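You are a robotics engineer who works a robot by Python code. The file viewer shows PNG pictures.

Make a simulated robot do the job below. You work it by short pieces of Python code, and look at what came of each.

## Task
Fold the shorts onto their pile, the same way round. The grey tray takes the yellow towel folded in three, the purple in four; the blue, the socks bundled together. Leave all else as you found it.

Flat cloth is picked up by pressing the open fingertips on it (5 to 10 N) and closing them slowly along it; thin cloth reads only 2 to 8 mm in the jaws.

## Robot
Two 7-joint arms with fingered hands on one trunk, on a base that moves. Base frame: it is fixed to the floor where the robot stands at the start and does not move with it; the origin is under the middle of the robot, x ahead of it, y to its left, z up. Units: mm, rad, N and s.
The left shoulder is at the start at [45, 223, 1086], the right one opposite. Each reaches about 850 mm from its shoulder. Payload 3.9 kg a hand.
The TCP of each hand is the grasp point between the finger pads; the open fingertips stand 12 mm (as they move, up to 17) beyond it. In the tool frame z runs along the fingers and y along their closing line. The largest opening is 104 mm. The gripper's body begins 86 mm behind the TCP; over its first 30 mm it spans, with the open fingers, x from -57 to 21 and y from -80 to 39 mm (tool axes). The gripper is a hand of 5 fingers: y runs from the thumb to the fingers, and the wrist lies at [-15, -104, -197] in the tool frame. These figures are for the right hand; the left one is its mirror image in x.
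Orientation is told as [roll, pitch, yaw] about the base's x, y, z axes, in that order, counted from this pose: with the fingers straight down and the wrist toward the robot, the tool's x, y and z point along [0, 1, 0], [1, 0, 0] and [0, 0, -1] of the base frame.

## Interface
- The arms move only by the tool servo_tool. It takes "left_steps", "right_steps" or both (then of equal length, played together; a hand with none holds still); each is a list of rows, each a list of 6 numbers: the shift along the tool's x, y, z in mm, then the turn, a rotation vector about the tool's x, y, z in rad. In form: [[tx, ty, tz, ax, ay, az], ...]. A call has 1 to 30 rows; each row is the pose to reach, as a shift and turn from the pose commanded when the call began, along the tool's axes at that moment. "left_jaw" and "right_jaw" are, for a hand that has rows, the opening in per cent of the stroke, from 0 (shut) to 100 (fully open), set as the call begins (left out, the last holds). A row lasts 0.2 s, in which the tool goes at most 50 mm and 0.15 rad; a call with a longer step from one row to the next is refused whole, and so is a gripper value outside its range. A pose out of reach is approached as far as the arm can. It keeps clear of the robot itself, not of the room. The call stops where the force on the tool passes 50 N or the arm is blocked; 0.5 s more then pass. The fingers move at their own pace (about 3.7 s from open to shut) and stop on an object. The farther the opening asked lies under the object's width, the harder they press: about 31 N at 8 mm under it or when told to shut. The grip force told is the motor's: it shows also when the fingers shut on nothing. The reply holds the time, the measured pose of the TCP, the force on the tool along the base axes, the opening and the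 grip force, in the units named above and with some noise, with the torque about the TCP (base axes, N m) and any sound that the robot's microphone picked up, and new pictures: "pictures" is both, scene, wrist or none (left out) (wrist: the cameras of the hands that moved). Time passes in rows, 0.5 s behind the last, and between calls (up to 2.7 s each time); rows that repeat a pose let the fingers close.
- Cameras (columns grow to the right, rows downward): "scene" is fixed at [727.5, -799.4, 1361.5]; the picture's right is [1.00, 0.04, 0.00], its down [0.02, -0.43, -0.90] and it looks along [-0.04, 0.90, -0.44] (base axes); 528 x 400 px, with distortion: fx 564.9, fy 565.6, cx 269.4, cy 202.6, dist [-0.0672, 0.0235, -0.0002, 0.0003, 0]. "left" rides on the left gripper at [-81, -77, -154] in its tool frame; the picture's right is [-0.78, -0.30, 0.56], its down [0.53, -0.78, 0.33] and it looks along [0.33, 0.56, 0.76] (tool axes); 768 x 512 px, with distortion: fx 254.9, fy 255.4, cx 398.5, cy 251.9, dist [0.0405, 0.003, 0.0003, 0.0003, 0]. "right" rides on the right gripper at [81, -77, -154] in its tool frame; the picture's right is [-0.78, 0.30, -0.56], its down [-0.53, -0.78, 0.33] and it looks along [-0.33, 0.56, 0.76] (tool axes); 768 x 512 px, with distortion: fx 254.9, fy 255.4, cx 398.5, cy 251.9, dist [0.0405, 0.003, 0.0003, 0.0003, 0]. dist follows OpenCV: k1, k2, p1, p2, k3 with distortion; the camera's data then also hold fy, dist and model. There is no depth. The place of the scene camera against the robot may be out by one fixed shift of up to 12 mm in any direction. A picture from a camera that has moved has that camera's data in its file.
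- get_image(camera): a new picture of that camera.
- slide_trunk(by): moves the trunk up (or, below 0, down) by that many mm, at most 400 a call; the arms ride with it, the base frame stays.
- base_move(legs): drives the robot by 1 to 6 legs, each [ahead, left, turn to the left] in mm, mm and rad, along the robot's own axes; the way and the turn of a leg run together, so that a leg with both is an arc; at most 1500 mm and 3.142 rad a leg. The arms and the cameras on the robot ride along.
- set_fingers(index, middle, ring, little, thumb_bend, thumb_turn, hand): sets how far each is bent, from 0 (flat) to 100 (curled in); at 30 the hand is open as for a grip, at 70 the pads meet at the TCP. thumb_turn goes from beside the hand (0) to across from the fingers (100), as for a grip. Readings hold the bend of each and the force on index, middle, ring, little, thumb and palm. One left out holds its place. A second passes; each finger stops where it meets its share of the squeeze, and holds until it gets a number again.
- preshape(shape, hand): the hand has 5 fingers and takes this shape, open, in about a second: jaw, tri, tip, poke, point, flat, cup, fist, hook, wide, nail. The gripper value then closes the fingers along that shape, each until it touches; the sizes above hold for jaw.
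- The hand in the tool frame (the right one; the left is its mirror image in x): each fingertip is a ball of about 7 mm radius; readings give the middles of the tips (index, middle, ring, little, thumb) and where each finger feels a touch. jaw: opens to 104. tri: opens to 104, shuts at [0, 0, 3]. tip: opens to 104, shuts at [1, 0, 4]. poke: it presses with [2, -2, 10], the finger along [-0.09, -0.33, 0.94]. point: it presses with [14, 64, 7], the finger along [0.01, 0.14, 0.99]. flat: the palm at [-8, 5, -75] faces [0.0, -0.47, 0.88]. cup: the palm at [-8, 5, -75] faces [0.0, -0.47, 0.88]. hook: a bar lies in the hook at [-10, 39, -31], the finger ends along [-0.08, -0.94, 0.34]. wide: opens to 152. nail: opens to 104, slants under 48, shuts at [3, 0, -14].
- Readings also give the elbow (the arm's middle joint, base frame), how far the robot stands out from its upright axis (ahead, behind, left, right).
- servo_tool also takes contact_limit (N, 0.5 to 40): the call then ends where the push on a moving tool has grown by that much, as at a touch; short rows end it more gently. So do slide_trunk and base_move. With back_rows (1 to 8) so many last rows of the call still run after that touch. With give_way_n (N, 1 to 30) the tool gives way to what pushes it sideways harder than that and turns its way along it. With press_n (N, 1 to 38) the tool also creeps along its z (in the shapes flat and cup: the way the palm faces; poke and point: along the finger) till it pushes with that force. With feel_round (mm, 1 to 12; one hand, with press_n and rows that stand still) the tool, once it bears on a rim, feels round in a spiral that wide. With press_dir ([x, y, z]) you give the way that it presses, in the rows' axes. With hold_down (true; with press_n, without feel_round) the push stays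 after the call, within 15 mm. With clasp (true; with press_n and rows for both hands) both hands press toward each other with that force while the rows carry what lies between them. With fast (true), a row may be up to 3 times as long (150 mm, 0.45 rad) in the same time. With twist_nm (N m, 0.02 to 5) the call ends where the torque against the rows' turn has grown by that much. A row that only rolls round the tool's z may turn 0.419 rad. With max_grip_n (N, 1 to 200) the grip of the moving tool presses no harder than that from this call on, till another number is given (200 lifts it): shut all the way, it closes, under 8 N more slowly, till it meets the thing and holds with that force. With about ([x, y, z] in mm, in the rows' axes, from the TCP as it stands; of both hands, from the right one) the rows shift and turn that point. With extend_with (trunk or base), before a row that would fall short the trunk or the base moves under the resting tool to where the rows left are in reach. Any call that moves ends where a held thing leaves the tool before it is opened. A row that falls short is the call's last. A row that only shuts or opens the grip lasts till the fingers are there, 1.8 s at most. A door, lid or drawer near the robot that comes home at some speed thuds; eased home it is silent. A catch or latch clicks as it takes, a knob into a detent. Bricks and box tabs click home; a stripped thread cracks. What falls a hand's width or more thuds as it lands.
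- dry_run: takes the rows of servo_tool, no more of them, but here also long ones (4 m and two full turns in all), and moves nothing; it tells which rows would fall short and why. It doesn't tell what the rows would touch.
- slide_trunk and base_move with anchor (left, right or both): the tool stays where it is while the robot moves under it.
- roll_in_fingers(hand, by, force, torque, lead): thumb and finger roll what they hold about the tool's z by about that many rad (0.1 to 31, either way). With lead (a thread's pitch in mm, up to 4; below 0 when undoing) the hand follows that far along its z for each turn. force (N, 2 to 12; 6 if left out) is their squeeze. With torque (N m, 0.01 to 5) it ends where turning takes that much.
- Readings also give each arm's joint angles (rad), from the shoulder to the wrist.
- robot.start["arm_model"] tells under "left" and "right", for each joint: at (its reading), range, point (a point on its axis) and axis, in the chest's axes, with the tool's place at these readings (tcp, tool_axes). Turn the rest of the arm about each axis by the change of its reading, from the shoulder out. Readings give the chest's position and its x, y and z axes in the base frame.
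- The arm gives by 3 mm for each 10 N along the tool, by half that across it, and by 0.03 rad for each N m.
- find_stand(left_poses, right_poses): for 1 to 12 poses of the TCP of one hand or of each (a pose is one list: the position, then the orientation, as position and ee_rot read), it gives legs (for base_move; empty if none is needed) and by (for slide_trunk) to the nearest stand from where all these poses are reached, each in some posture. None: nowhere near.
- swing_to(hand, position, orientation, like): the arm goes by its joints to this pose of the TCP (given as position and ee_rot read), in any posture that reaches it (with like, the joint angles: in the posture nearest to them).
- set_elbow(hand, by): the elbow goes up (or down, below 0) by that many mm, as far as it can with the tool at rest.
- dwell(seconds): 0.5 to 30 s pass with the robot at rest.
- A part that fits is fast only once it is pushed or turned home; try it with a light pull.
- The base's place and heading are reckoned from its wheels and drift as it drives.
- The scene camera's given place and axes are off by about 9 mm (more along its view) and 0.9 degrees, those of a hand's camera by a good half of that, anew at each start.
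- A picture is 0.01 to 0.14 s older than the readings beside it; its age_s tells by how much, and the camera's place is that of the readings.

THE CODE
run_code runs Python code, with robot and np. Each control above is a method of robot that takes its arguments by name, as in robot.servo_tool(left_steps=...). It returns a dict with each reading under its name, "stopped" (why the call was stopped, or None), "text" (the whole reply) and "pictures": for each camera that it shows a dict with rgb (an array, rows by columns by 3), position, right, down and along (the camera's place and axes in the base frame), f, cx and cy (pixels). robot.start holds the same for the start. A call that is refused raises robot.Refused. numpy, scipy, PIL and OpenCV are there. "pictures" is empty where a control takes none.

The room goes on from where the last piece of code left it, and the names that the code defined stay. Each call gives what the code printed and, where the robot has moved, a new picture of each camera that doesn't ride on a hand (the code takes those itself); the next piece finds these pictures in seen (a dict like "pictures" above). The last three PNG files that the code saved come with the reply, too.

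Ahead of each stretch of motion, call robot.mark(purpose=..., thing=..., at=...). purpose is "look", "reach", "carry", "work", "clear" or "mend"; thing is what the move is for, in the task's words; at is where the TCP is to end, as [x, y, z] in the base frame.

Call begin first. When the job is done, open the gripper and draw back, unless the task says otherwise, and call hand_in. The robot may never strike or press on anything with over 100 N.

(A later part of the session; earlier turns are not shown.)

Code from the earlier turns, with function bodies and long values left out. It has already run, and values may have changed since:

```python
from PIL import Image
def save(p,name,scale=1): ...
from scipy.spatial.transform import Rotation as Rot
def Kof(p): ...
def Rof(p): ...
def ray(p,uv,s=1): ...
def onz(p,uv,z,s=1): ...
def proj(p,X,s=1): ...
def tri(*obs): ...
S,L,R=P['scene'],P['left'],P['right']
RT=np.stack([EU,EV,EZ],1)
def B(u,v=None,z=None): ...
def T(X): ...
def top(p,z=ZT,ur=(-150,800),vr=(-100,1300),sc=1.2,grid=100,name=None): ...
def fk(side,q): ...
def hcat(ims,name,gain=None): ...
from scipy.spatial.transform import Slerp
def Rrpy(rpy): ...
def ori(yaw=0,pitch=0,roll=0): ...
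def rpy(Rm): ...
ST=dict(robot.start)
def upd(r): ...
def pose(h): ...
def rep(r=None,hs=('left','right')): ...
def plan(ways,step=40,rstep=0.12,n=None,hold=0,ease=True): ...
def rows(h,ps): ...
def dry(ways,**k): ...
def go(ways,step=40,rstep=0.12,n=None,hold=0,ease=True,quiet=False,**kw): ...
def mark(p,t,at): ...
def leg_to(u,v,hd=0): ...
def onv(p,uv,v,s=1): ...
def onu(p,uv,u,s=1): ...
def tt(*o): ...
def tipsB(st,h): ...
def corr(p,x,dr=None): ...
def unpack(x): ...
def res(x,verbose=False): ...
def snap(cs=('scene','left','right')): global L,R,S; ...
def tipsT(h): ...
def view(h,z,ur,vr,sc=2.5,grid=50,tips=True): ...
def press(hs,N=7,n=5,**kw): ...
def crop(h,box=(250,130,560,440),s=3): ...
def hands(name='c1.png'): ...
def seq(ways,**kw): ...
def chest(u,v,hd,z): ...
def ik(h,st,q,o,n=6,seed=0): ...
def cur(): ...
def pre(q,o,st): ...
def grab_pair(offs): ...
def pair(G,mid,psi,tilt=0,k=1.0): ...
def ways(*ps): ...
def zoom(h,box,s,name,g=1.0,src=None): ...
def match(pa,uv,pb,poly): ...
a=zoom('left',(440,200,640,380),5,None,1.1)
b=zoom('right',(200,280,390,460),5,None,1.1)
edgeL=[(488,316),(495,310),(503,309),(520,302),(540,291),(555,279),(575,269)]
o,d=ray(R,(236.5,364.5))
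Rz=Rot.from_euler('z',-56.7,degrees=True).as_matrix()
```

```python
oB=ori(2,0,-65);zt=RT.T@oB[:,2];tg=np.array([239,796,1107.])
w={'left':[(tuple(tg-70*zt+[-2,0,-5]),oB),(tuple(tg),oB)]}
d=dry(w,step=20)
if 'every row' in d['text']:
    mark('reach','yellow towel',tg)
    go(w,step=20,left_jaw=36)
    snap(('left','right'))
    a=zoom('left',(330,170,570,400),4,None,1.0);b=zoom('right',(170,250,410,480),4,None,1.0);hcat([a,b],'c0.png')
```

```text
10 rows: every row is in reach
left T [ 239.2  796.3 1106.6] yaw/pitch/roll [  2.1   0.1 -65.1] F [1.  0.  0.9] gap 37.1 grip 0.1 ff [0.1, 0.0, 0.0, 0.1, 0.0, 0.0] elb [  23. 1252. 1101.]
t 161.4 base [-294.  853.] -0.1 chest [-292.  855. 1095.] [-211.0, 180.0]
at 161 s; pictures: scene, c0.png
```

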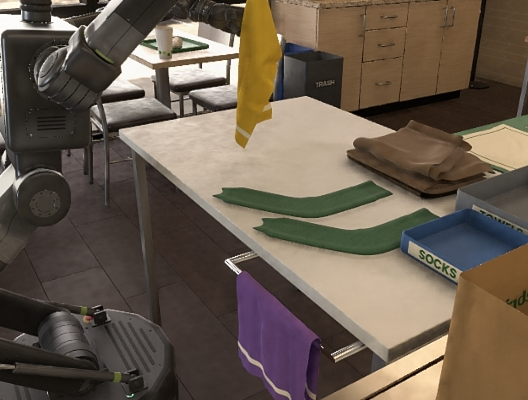

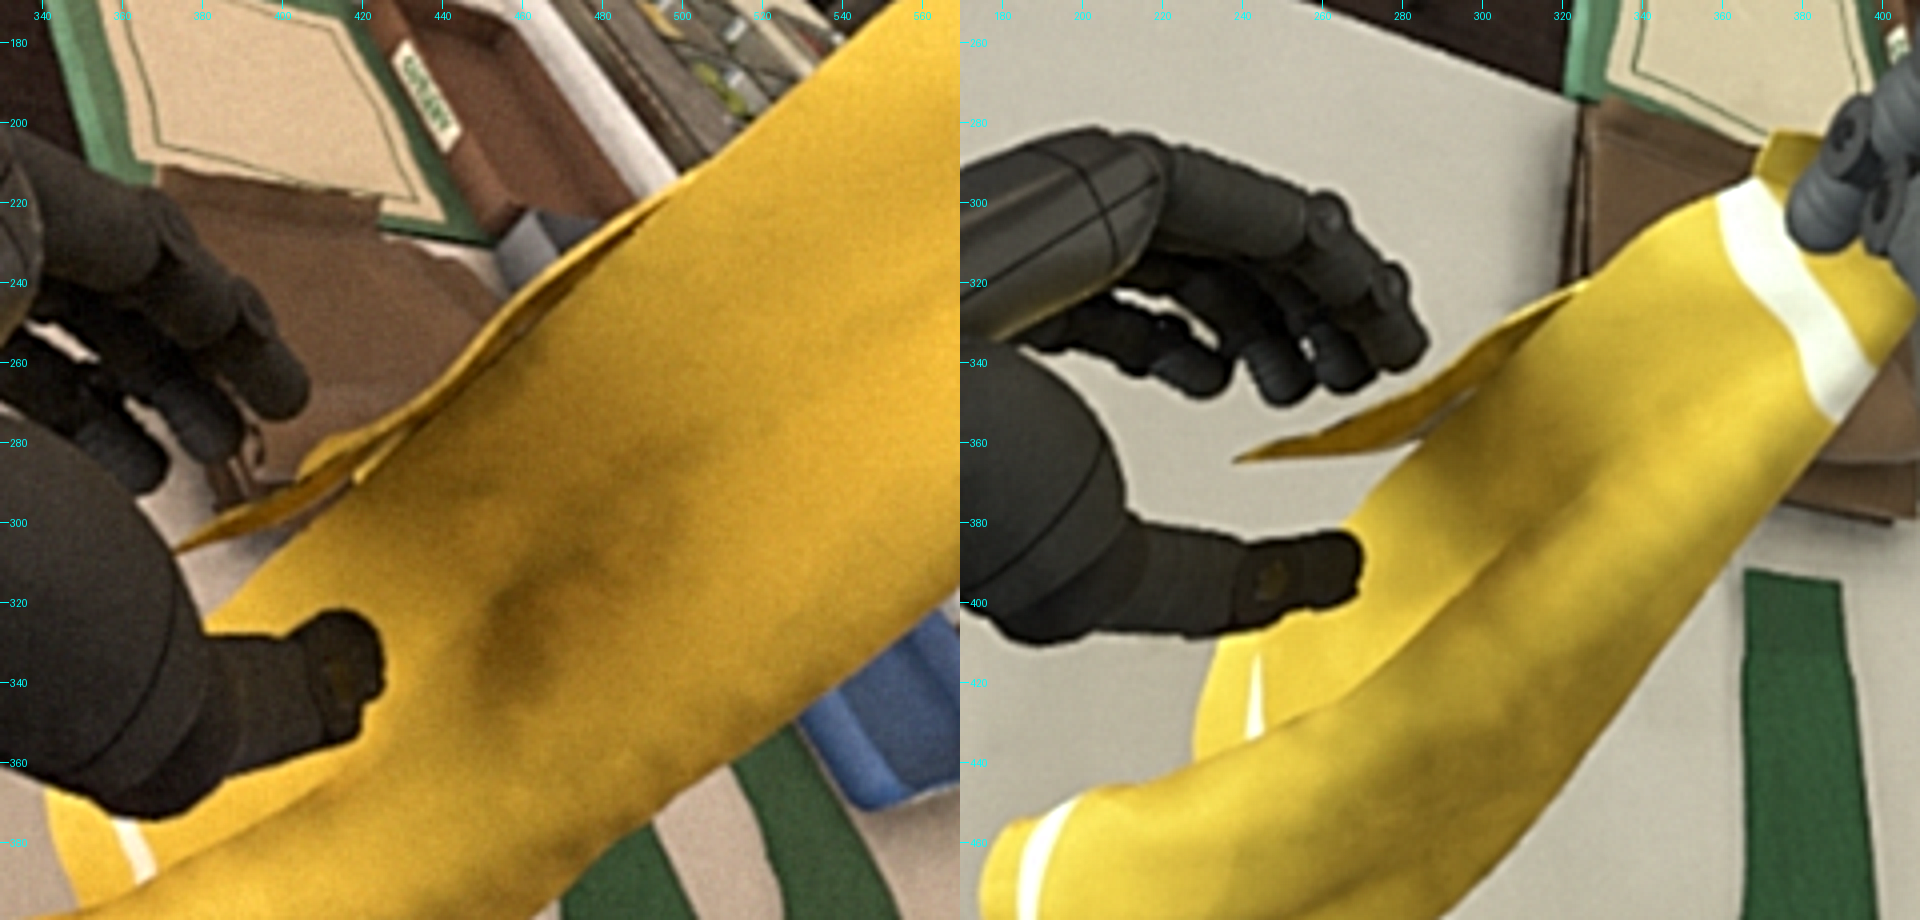

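```python
edgeL=[(352,355),(382,322),(400,306),(418,290),(432,274),(450,257),(470,240),(495,215)]
for q in [(245,403),(265,380),(275,368),(285,358),(297,346)]: print(q,match(R,q,L,edgeL))
print('B',tt((L,(372,307),1),(R,(237,365),1)))
print(tipsT('left'))
```

```text
(245, 403) (array([263.8, 763.2, 933.8]), [0.3, 0.3])
(265, 380) (array([ 258.5,  769.5, 1021.5]), [0.2, 0.2])
(275, 368) (array([ 250. ,  776.5, 1072.4]), [0.0, 0.0])
(285, 358) (array([ 246.4,  778.4, 1103.7]), [0.0, 0.0])
(297, 346) (array([ 247.6,  777.4, 1128.2]), [0.1, 0.1])
B (array([ 235.5,  817.9, 1096. ]), [0.2, 0.2])
[[ 264.22   790.631 1110.238]
 [ 264.303  797.527 1094.694]
 [ 265.834  808.624 1080.197]
 [ 267.524  826.015 1072.588]
 [ 212.025  792.599 1105.415]]
at 161 s; pictures: none, as the robot has not moved
```

```python
r=seq({'left':[((237,799.5,1106),None,2),(None,None,8)]},left_jaw=0,max_grip_n=14)
print(ST['left_fingertips'],ST['right_fingertips'])
snap(('left','right'))
a=zoom('left',(330,170,570,400),4,None,1.0);b=zoom('right',(170,250,410,480),4,None,1.0);hcat([a,b],'c0.png')
```

```text
left T [ 237.6  799.6 1106.3] yaw/pitch/roll [  1.9   0.1 -65.1] F [ 1.4 -0.3  2.7] gap 0.0 grip 14.5 ff [0.0, 0.1, 0.0, 0.1, 0.0, 0.0] elb [  21. 1255. 1100.]
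t 163.7 base [-294.  853.] -0.1 chest [-292.  855. 1095.] [-211.0, 180.0]
[[-6.0, 0.7, 3.9], [10.7, 1.2, 3.6], [28.7, -0.4, 0.1], [42.9, 1.5, -12.1], [0.5, -7.6, 5.1]] [[5.8, -3.8, 1.7], [-12.0, 8.9, 8.1], [-28.2, -0.9, 0.5], [-42.0, 2.0, -12.3], [-3.1, 6.4, -0.8]]
at 164 s; pictures: scene, c0.png
```

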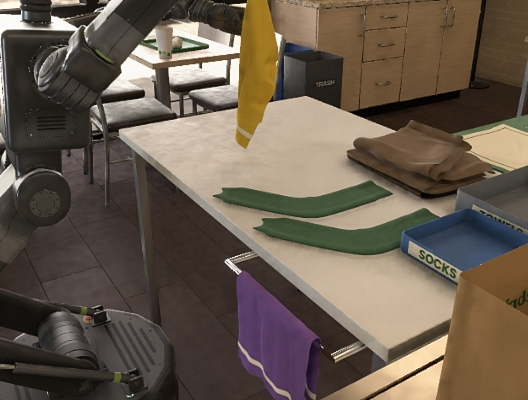

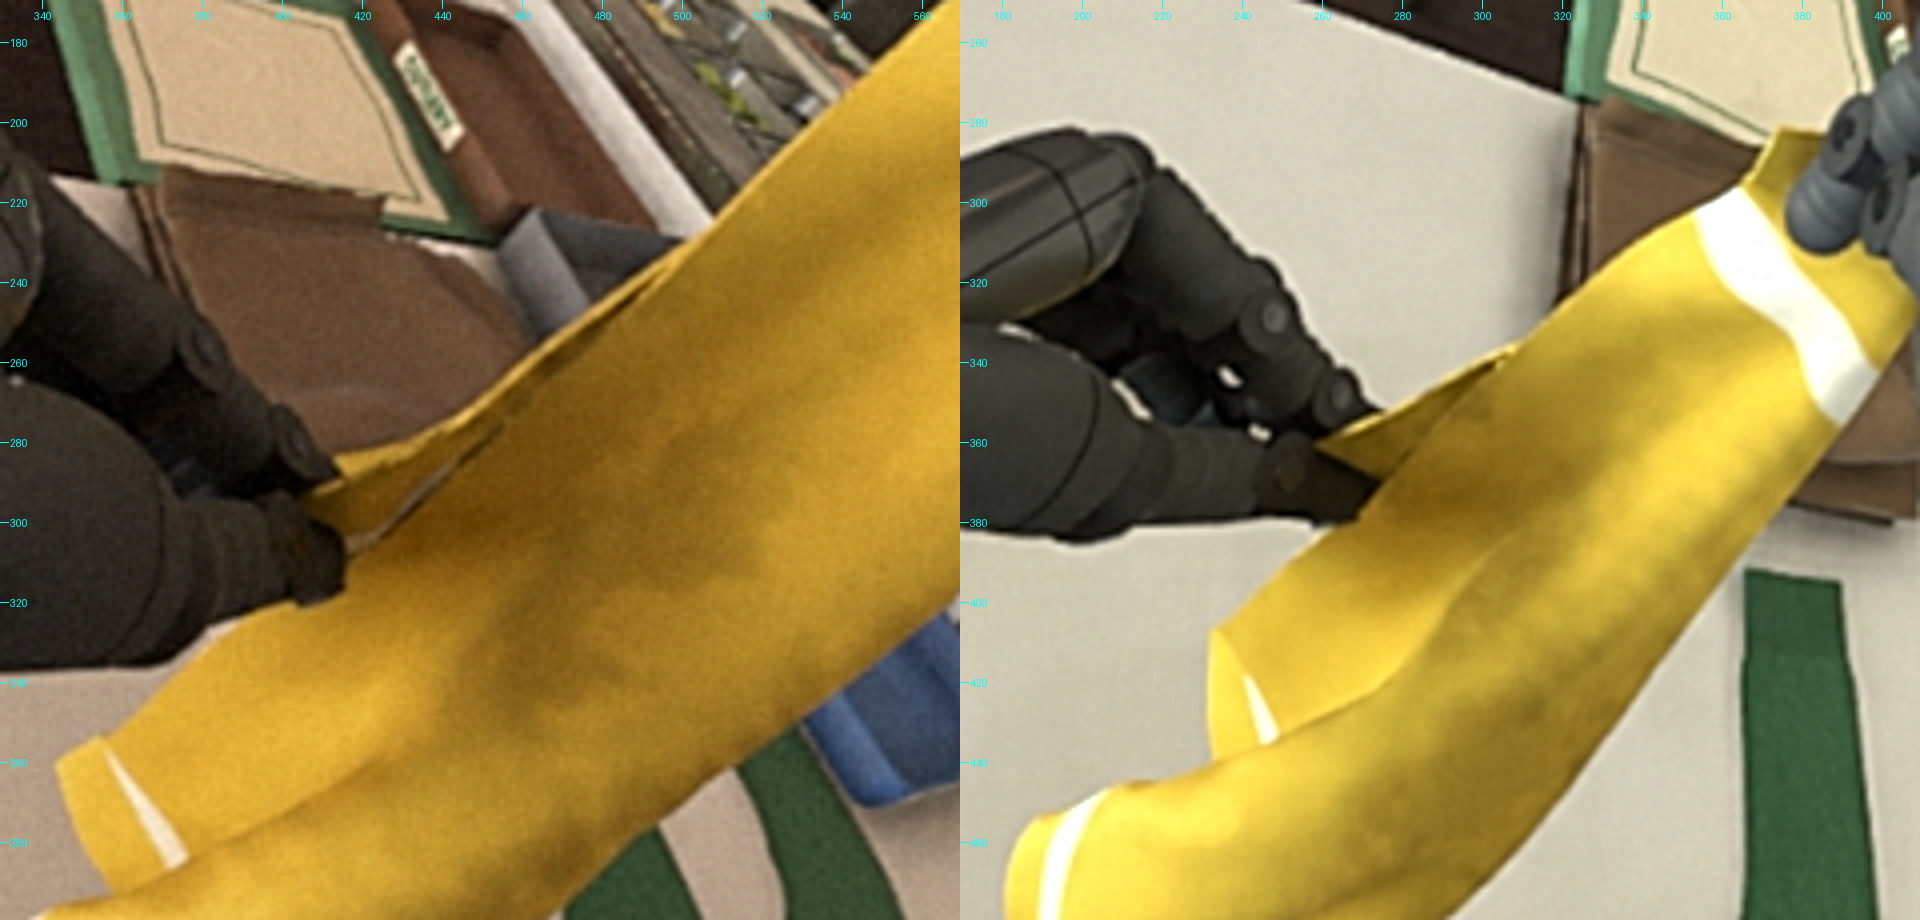

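```python
oL=ori(-8,20,-22);oR=ori(8,20,22)
Rr=pose('right')[1]
def mixR(a,b,t): return Slerp([0,1],Rot.from_matrix([a,b]))(t).as_matrix()
w={'left':[],'right':[]}
for t in (0.25,0.5,0.75,1):
    a=np.array([212.5,770,1270.5])*(1-t)+np.array([235,770,1235])*t;ang=np.radians(10.5+79.5*t)
    w['right'].append((tuple(a),mixR(Rr,oR,t)));w['left'].append((tuple(a+[24*(1-t),161*np.sin(ang),-161*np.cos(ang)]),mixR(oB,oL,t)))
d=dry(w,step=20)
if 'every row' in d['text']:
    mark('work','yellow towel',(235,931,1235))
    go(w,step=20)
    snap();save(S,'s.png',3);hcat([Image.fromarray(L['rgb']),Image.fromarray(R['rgb'])],'c1.png',0.8)
```

```text
12 rows: every row is in reach
left T [ 234.   930.  1235.1] yaw/pitch/roll [ -7.9  19.9 -21.8] F [ 0.9 -2.9 -0.4] gap 0.0 grip 14.0 ff [0.0, 0.1, 0.1, 0.0, 0.1, 0.1] elb [ -29. 1277. 1222.]
right T [ 234.5  771.1 1235.5] yaw/pitch/roll [ 8.3 20.1 22.2] F [-0.4  3.2  0.2] gap 0.0 grip 31.2 ff [0.1, 0.0, 0.1, 0.0, 0.0, 0.0] elb [ -39.  424. 1226.]
t 170.5 base [-294.  853.] -0.1 chest [-293.  855. 1097.] [-211.0, 180.0]
at 171 s; pictures: scene, s.png, c1.png
```

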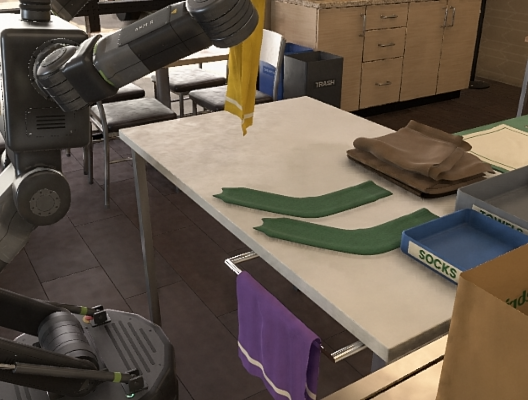

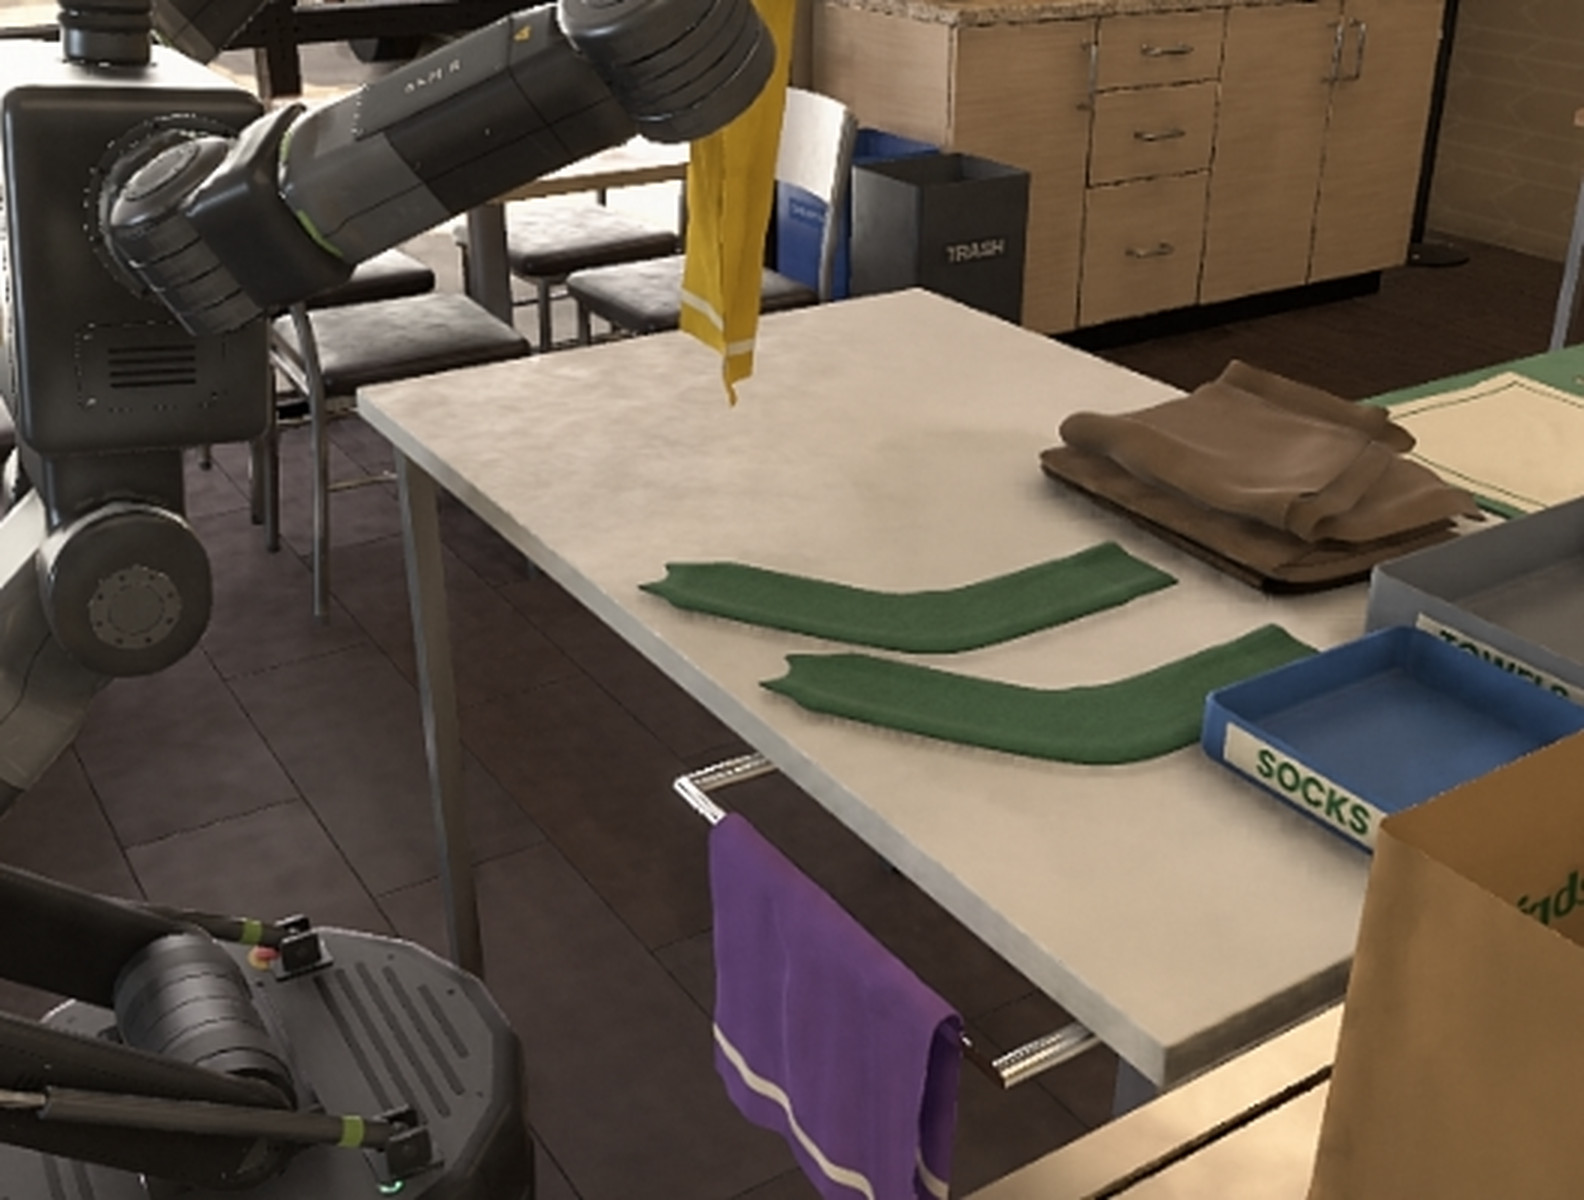

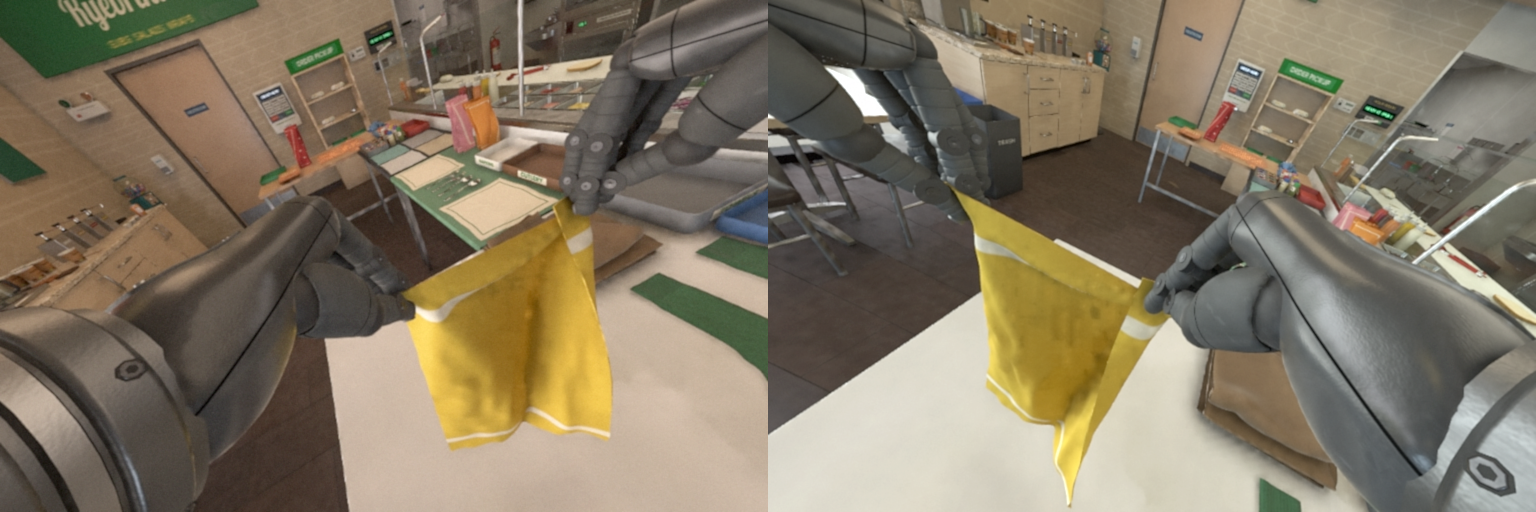

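```python
snap(('left','right'))
a=zoom('left',(500,140,660,300),6,None,1.0);b=zoom('right',(290,230,450,390),6,None,1.0);hcat([a,b],'c0.png')
a=zoom('left',(400,270,640,470),4,None,1.0);b=zoom('right',(180,310,420,512),4,None,1.0);hcat([a,b],'c1.png')
```

```text
at 174 s; pictures: c0.png, c1.png
```

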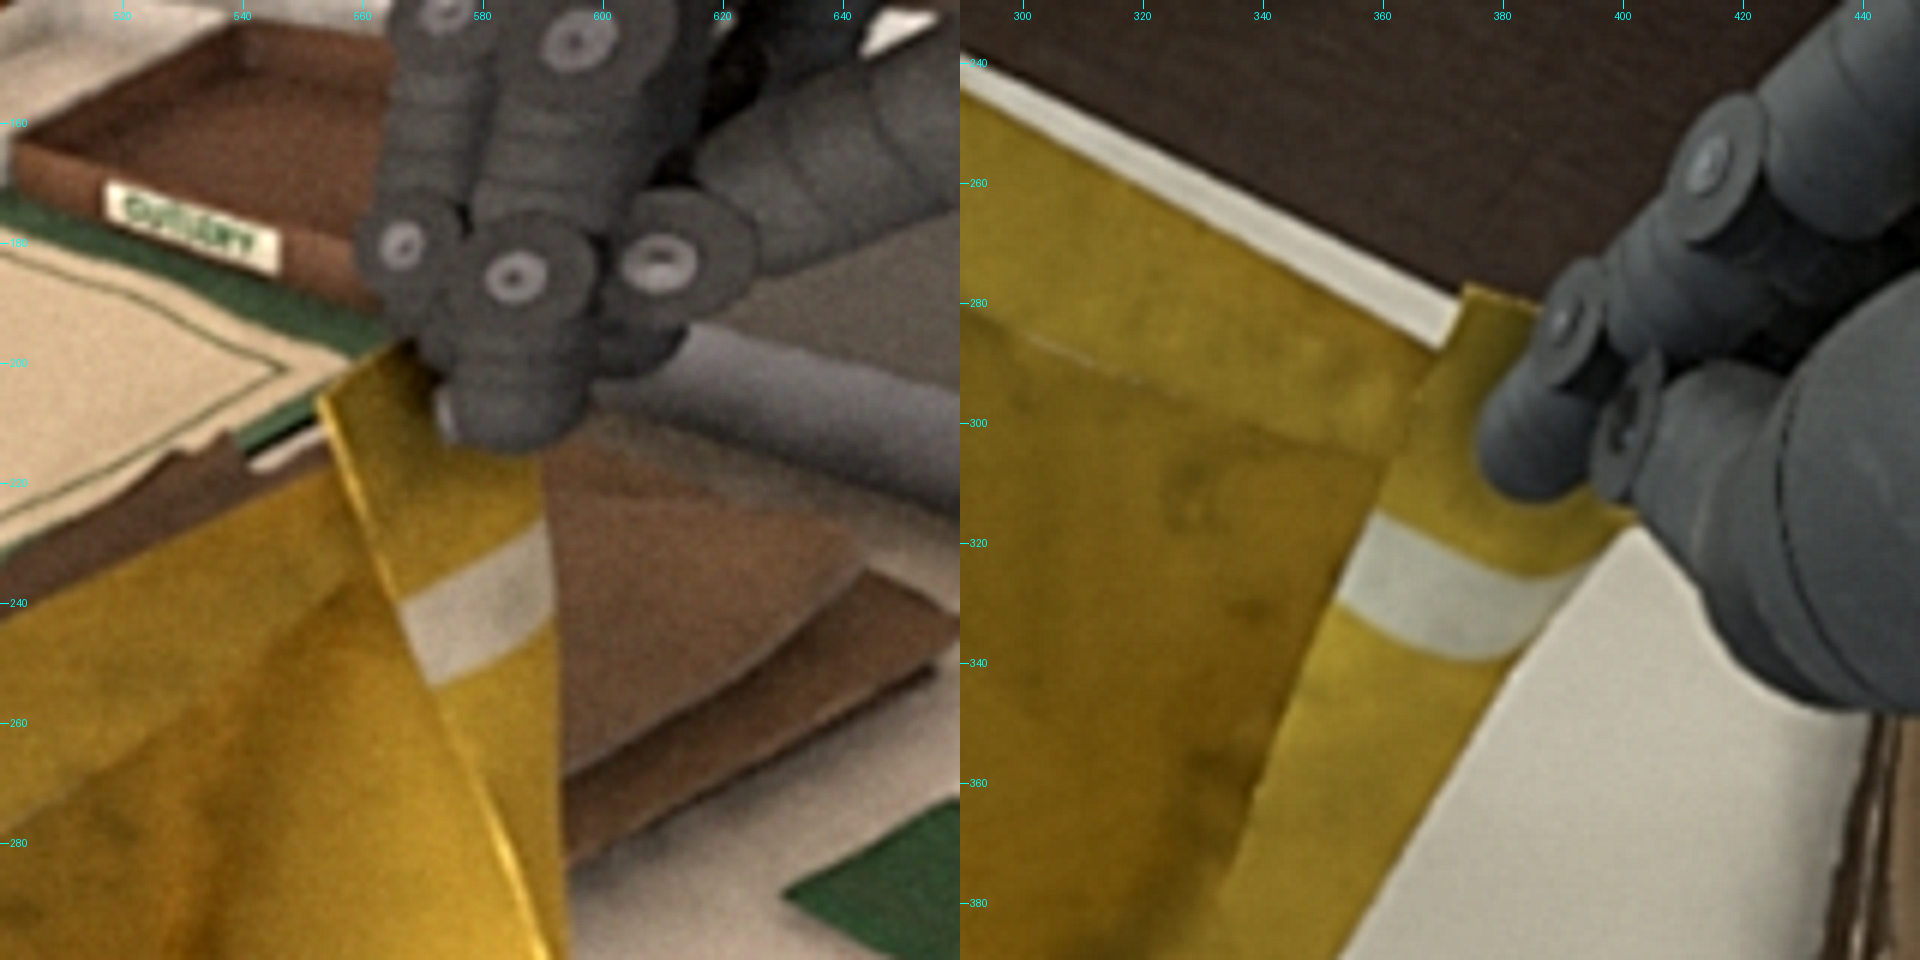

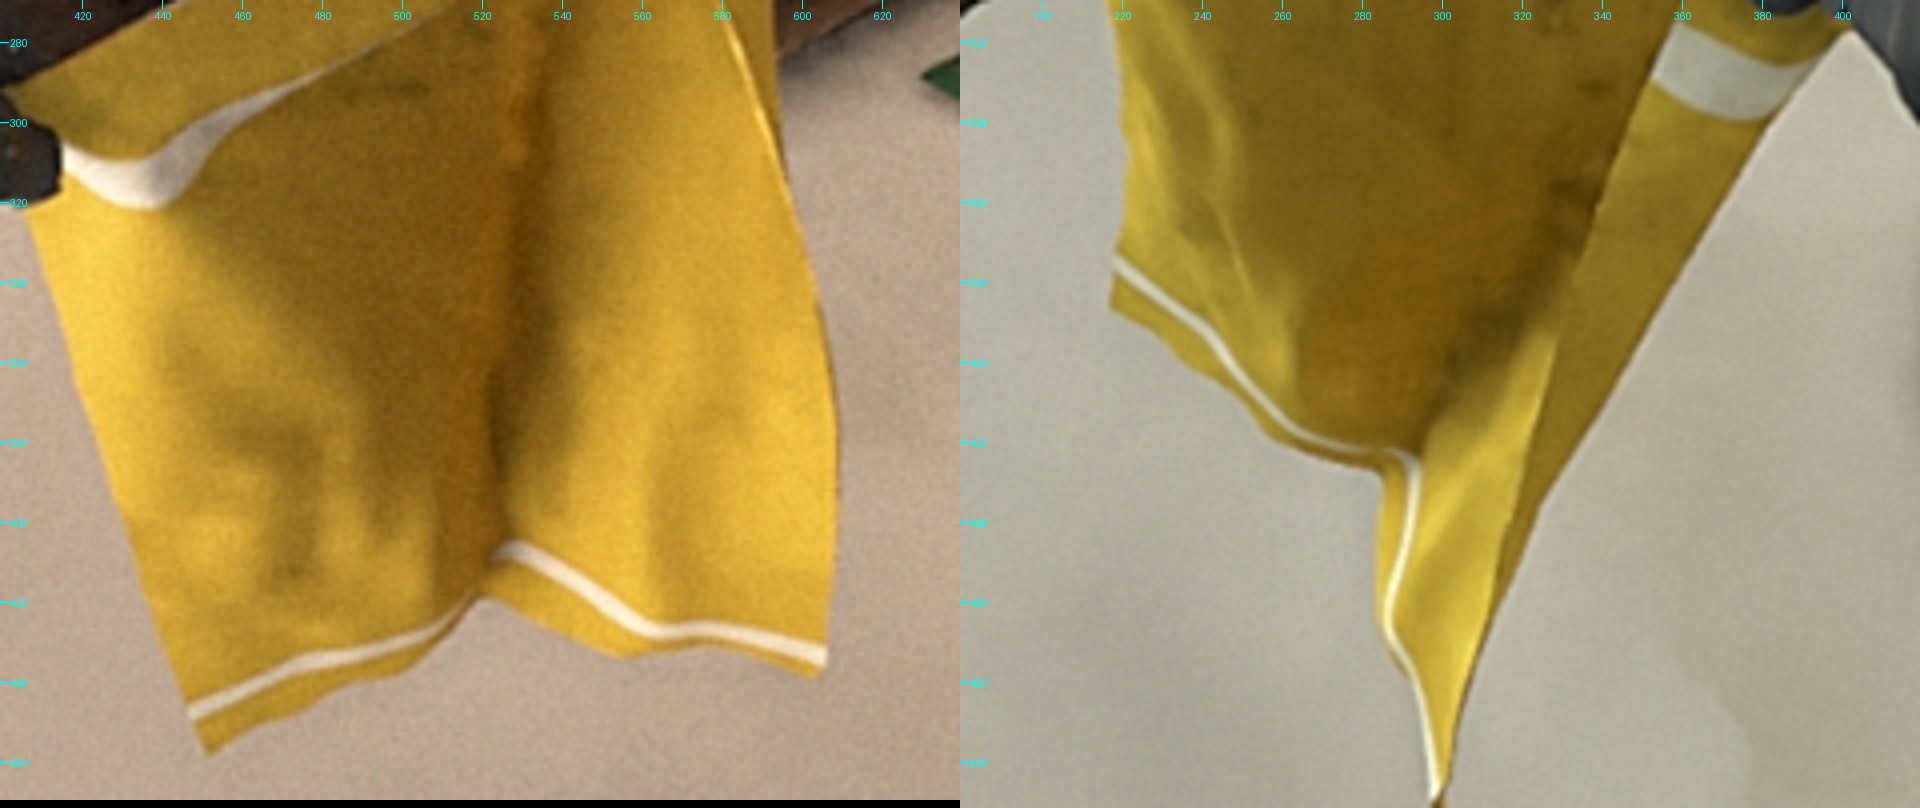

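```python
print('C',tt((L,(451,458),1),(R,(216.5,386),1)),'Dstripe',tt((L,(606,434),1),(R,(298,508),1)),'A',tt((L,(552.5,206),1),(R,(374,277),1)))
oR2=ori(108,12,0);oL2=ori(-12,15,-18)
w={'left':[((330,934,1222),oL2)],'right':[((330,767,1222),oR2)]}
w2={h:w[h]+[((x,w[h][0][0][1],z),None) for x,z in[(420,1170),(300,1060),(130,900),(230,830)]] for h in w}
dry(w2,step=25,rstep=.09)
d=dry(w,step=20,rstep=0.09)
if 'every row' in d['text']:
    mark('work','yellow towel',(330,767,1222))
    go(w,step=20,rstep=.09)
    snap();save(S,'s.png',3);hcat([Image.fromarray(L['rgb']),Image.fromarray(R['rgb'])],'c1.png',0.8)
```

```text
C (array([245.7, 971.8, 864.1]), [0.0, 0.0]) Dstripe (array([179. , 768.3, 891.6]), [0.4, 0.4]) A (array([ 244.8,  792.3, 1235.5]), [0.2, 0.2])
46 rows: right hand would fall short: row 11, 12, 13, 14, 15, 16, 17, 18, 19, 20 (row 11: the arm is stretched; short by 15.0 mm and 0.157 rad; another posture of the arm reaches the last pose; with extend_with the robot looks for a place from which the rows are in reach)
21 rows: right hand would fall short: row 16, 17, 18, 19, 20, 21 (row 16: joint 4 at its end (1 is at the shoulder); short by 7.0 mm and 0.087 rad; no clear posture reaches the last pose from here; it does with the base 200.0 mm ahead and 0.0 to the left; with extend_with the robot looks for a place from which the rows are in reach)
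at 174 s; pictures: scene
```

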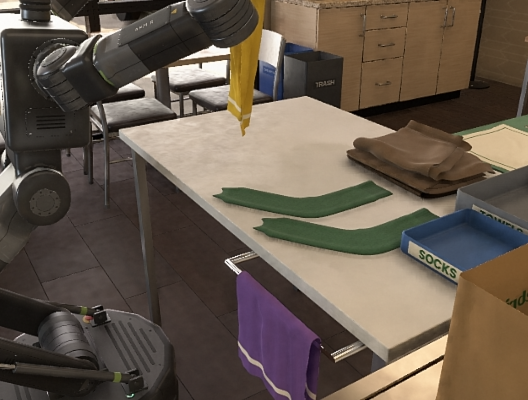

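```python
for y,p,ro in [(105,10,-35),(105,20,-45),(115,15,-45)]:
    o=ori(y,p,ro);print(y,p,ro)
    for q in [(260,767,1215),(380,767,1170),(130,767,900),(230,767,835)]:
        print('  ',q,ik('right',(-294,853,0,1097),q,o,n=2))
```

```text
105 10 -35
   (260, 767, 1215) {'err': 0.0, 'margin': 0.5, 'j': 6, 'q': array([ 1.78,  0.49, -0.73,  1.32,  1.79, -1.51, -1.03]), 'elb': array([  44.,  488., 1135.]), 'wr': array([ 197.,  613., 1364.])}
   (380, 767, 1170) {'err': 0.0, 'margin': 0.54, 'j': 6, 'q': array([ 1.87,  0.27, -0.88,  0.65,  1.82, -1.46, -1.51]), 'elb': array([  63.,  557., 1164.]), 'wr': array([ 317.,  613., 1319.])}
   (130, 767, 900) {'err': 0.0, 'margin': 0.3, 'j': 4, 'q': array([ 1.17,  1.05, -1.12,  2.21,  1.57, -0.73, -0.98]), 'elb': array([ -89.,  356., 1011.]), 'wr': array([  67.,  613., 1049.])}
   (230, 767, 835) {'err': 0.0, 'margin': 0.74, 'j': 4, 'q': array([ 1.23,  0.86, -1.3 ,  1.77,  1.81, -0.66, -1.4 ]), 'elb': array([-42., 394., 997.]), 'wr': array([167., 613., 984.])}
105 20 -45
   (260, 767, 1215) {'err': 0.0, 'margin': 0.7, 'j': 6, 'q': array([ 1.58,  0.55, -0.57,  1.53,  1.72, -1.3 , -1.  ]), 'elb': array([  36.,  468., 1080.]), 'wr': array([ 174.,  589., 1320.])}
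   (380, 767, 1170) {'err': 0.0, 'margin': 0.78, 'j': 6, 'q': array([ 1.68,  0.42, -0.78,  0.98,  1.86, -1.22, -1.45]), 'elb': array([  56.,  510., 1106.]), 'wr': array([ 294.,  589., 1275.])}
   (130, 767, 900) {'err': 0.0, 'margin': 0.27, 'j': 4, 'q': array([ 0.57,  0.95, -0.57,  2.25,  1.52, -0.7 , -1.2 ]), 'elb': array([-147.,  369.,  922.]), 'wr': array([  44.,  589., 1005.])}
   (230, 767, 835) {'err': 0.0, 'margin': 0.72, 'j': 4, 'q': array([ 1.51,  0.93, -1.83,  1.8 , -0.13,  0.26,  0.62]), 'elb': array([ -43.,  378., 1051.]), 'wr': array([144., 589., 940.])}
115 15 -45
   (260, 767, 1215) {'err': 0.0, 'margin': 0.58, 'j': 6, 'q': array([ 1.65,  0.52, -0.62,  1.37,  1.87, -1.42, -1.23]), 'elb': array([  42.,  478., 1100.]), 'wr': array([ 202.,  586., 1333.])}
   (380, 767, 1170) {'err': 0.0, 'margin': 0.57, 'j': 6, 'q': array([ 1.78,  0.32, -0.79,  0.7 ,  1.94, -1.43, -1.71]), 'elb': array([  63.,  541., 1137.]), 'wr': array([ 322.,  586., 1288.])}
   (130, 767, 900) {'err': 0.0, 'margin': 0.35, 'j': 4, 'q': array([ 1.13,  1.12, -1.19,  2.16,  1.97, -0.55, -1.57]), 'elb': array([-110.,  343., 1015.]), 'wr': array([  72.,  586., 1018.])}
   (230, 767, 835) {'err': 0.0, 'margin': 0.61, 'j': 3, 'q': array([ 1.64,  0.87, -1.95,  1.7 , -0.17,  0.46,  0.61]), 'elb': array([ -25.,  391., 1075.]), 'wr': array([172., 586., 953.])}
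at 174 s; pictures: none, as the robot has not moved
```

```python
oR2=ori(110,14,-40);oL2=ori(-12,20,-18)
w={'left':[((310,935,1205),oL2)],'right':[((310,768,1205),oR2)]}
w2={h:w[h]+[((x,w[h][0][0][1],z),None) for x,z in[(390,1170),(300,1060),(130,900),(230,830)]] for h in w}
dry(w2,step=25,rstep=.09)
d=dry(w,step=20,rstep=0.1)
if 'every row' in d['text']:
    mark('work','yellow towel',(310,768,1205))
    go(w,step=20,rstep=.1)
    snap();save(S,'s.png',3);hcat([Image.fromarray(L['rgb']),Image.fromarray(R['rgb'])],'c1.png',0.8)
```

```text
45 rows: every row is in reach
20 rows: every row is in reach
left T [ 310.5  935.7 1204.6] yaw/pitch/roll [-11.6  20.2 -18.4] F [ 0.6 -0.   0.6] gap 0.0 grip 14.2 ff [0.0, 0.1, 0.1, 0.0, 0.1, 0.1] elb [  -2. 1255. 1203.]
right T [ 310.4  766.9 1204.5] yaw/pitch/roll [109.7  13.7 -40. ] F [ 0.1 -0.1 -0.5] gap 0.0 grip 30.9 ff [0.1, 0.1, 0.0, 0.0, 0.0, 0.0] elb [  30.  482. 1158.]
t 179.0 base [-294.  853.] -0.1 chest [-292.  855. 1095.] [-211.0, 180.0]
at 180 s; pictures: scene, s.png, c1.png
```

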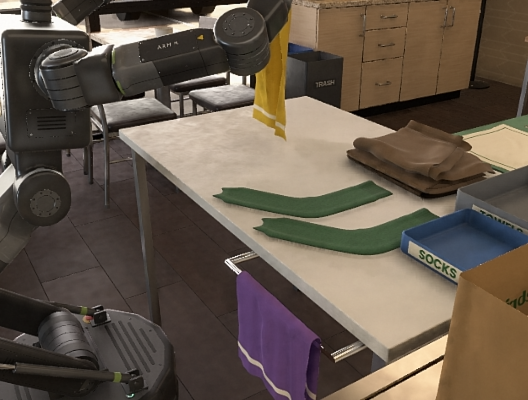

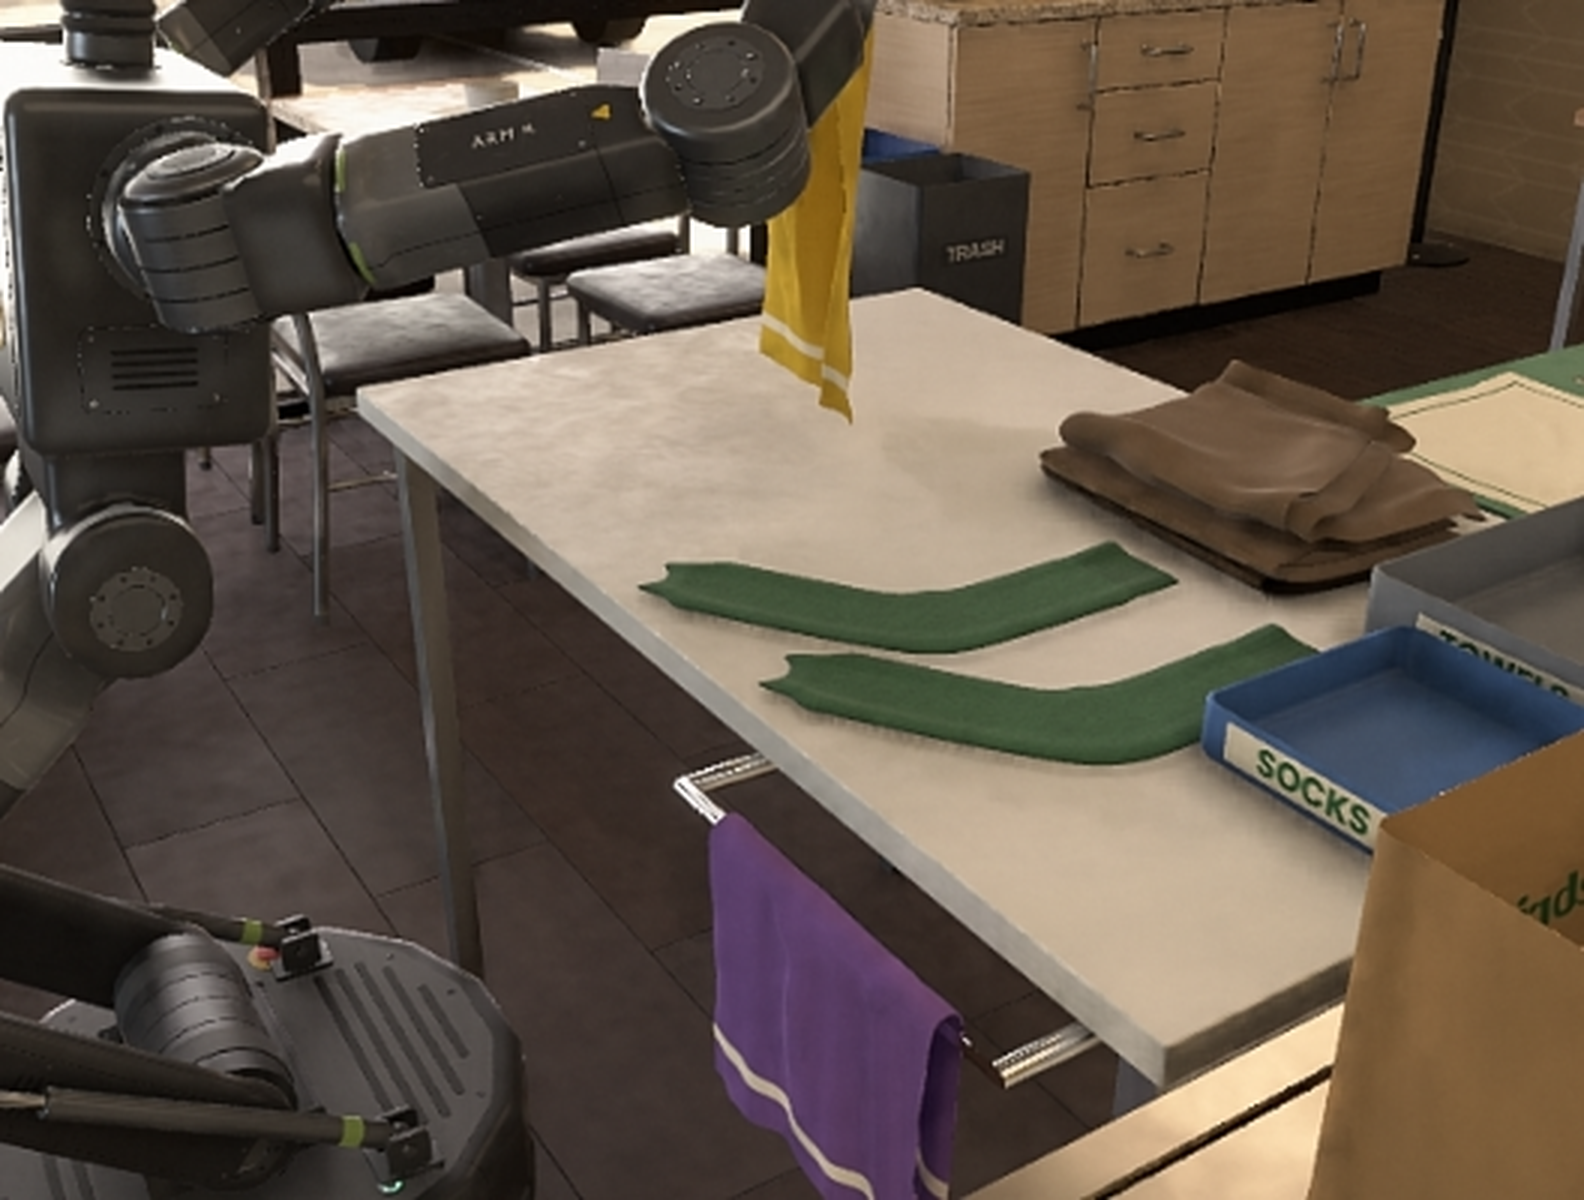

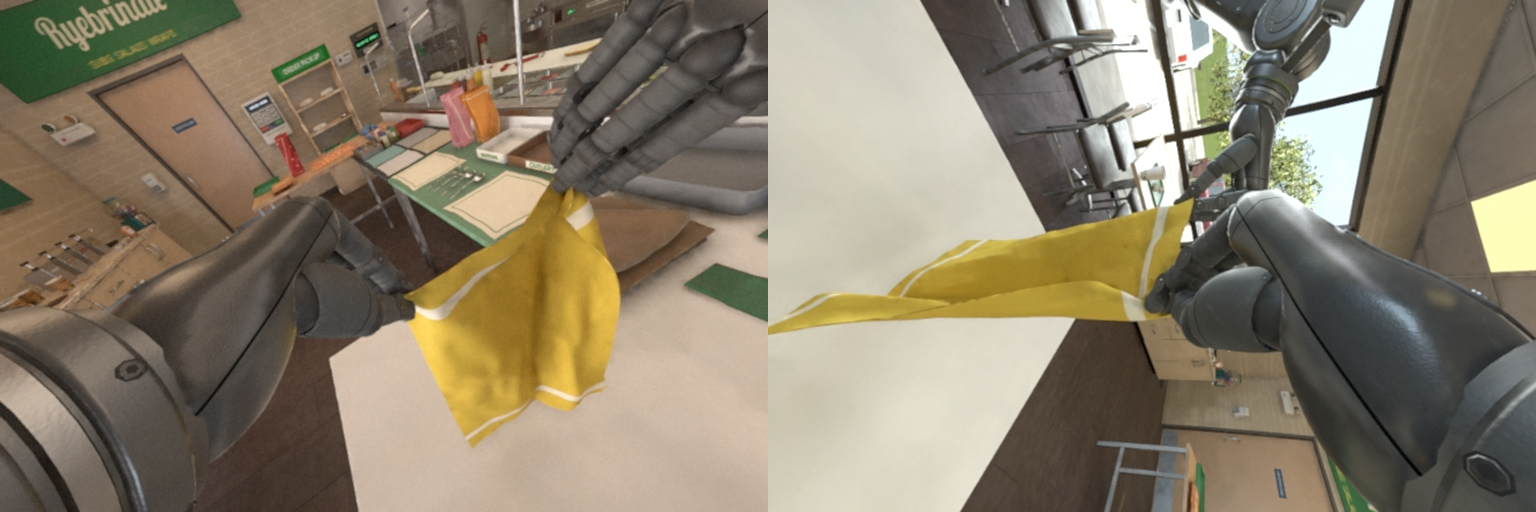

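```python
vL,vR=940,764
path=[(415,1195),(400,1165),(330,1108),(220,1005),(150,940)]
w={'left':[((x,vL,z),None) for x,z in path],'right':[((x,vR,z),None) for x,z in path]}
d=dry(w,step=22)
if 'every row' in d['text']:
    mark('work','yellow towel',(150,764,940))
    go(w,step=22)
    snap();save(S,'s.png',3);hcat([Image.fromarray(L['rgb']),Image.fromarray(R['rgb'])],'c1.png',0.8)
    hcat([view('scene',802,(0,520),(650,1050),1.6),view('left',802,(0,520),(650,1050),1.6),view('right',802,(0,520),(650,1050),1.6)],'t1.png',0.8)
```

```text
24 rows: right hand would fall short: row 4, 5, 6 (row 4: the arm is stretched; short by 16.0 mm and 0.0 rad; another posture of the arm reaches the last pose; with extend_with the robot looks for a place from which the rows are in reach)
at 181 s; pictures: scene
```

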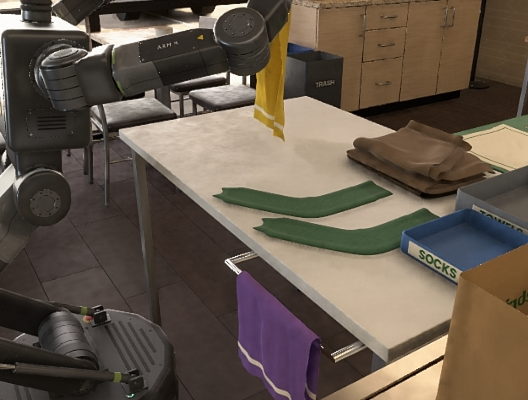

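```python
path=[(390,1188),(378,1162),(310,1108),(205,1010),(130,945)]
w={'left':[((x,vL,z),None) for x,z in path],'right':[((x,vR,z),None) for x,z in path]}
d=dry(w,step=22)
if 'every row' in d['text']:
    mark('work','yellow towel',(130,764,945))
    go(w,step=22)
    snap();save(S,'s.png',3);hcat([Image.fromarray(L['rgb']),Image.fromarray(R['rgb'])],'c1.png',0.8)
    hcat([view('scene',802,(0,520),(650,1050),1.6),view('left',802,(0,520),(650,1050),1.6),view('right',802,(0,520),(650,1050),1.6)],'t1.png',0.8)
```

```text
22 rows: every row is in reach
left T [128.9 942.1 946.2] yaw/pitch/roll [-11.9  20.  -17.9] F [ 1.1 -0.   0.2] gap 0.0 grip 14.4 ff [0.0, 0.1, 0.1, 0.1, 0.1, 0.0] elb [ -68. 1347. 1084.]
right T [128.6 765.1 946.2] yaw/pitch/roll [109.7  13.7 -40. ] F [ 0.3  0.3 -0.4] gap 0.0 grip 31.0 ff [0.0, 0.0, 0.1, 0.0, 0.1, 0.0] elb [-102.  347. 1037.]
t 185.5 base [-294.  853.] -0.1 chest [-294.  855. 1096.] [-211.0, 180.0]
at 186 s; pictures: scene, s.png, c1.png, t1.png
```

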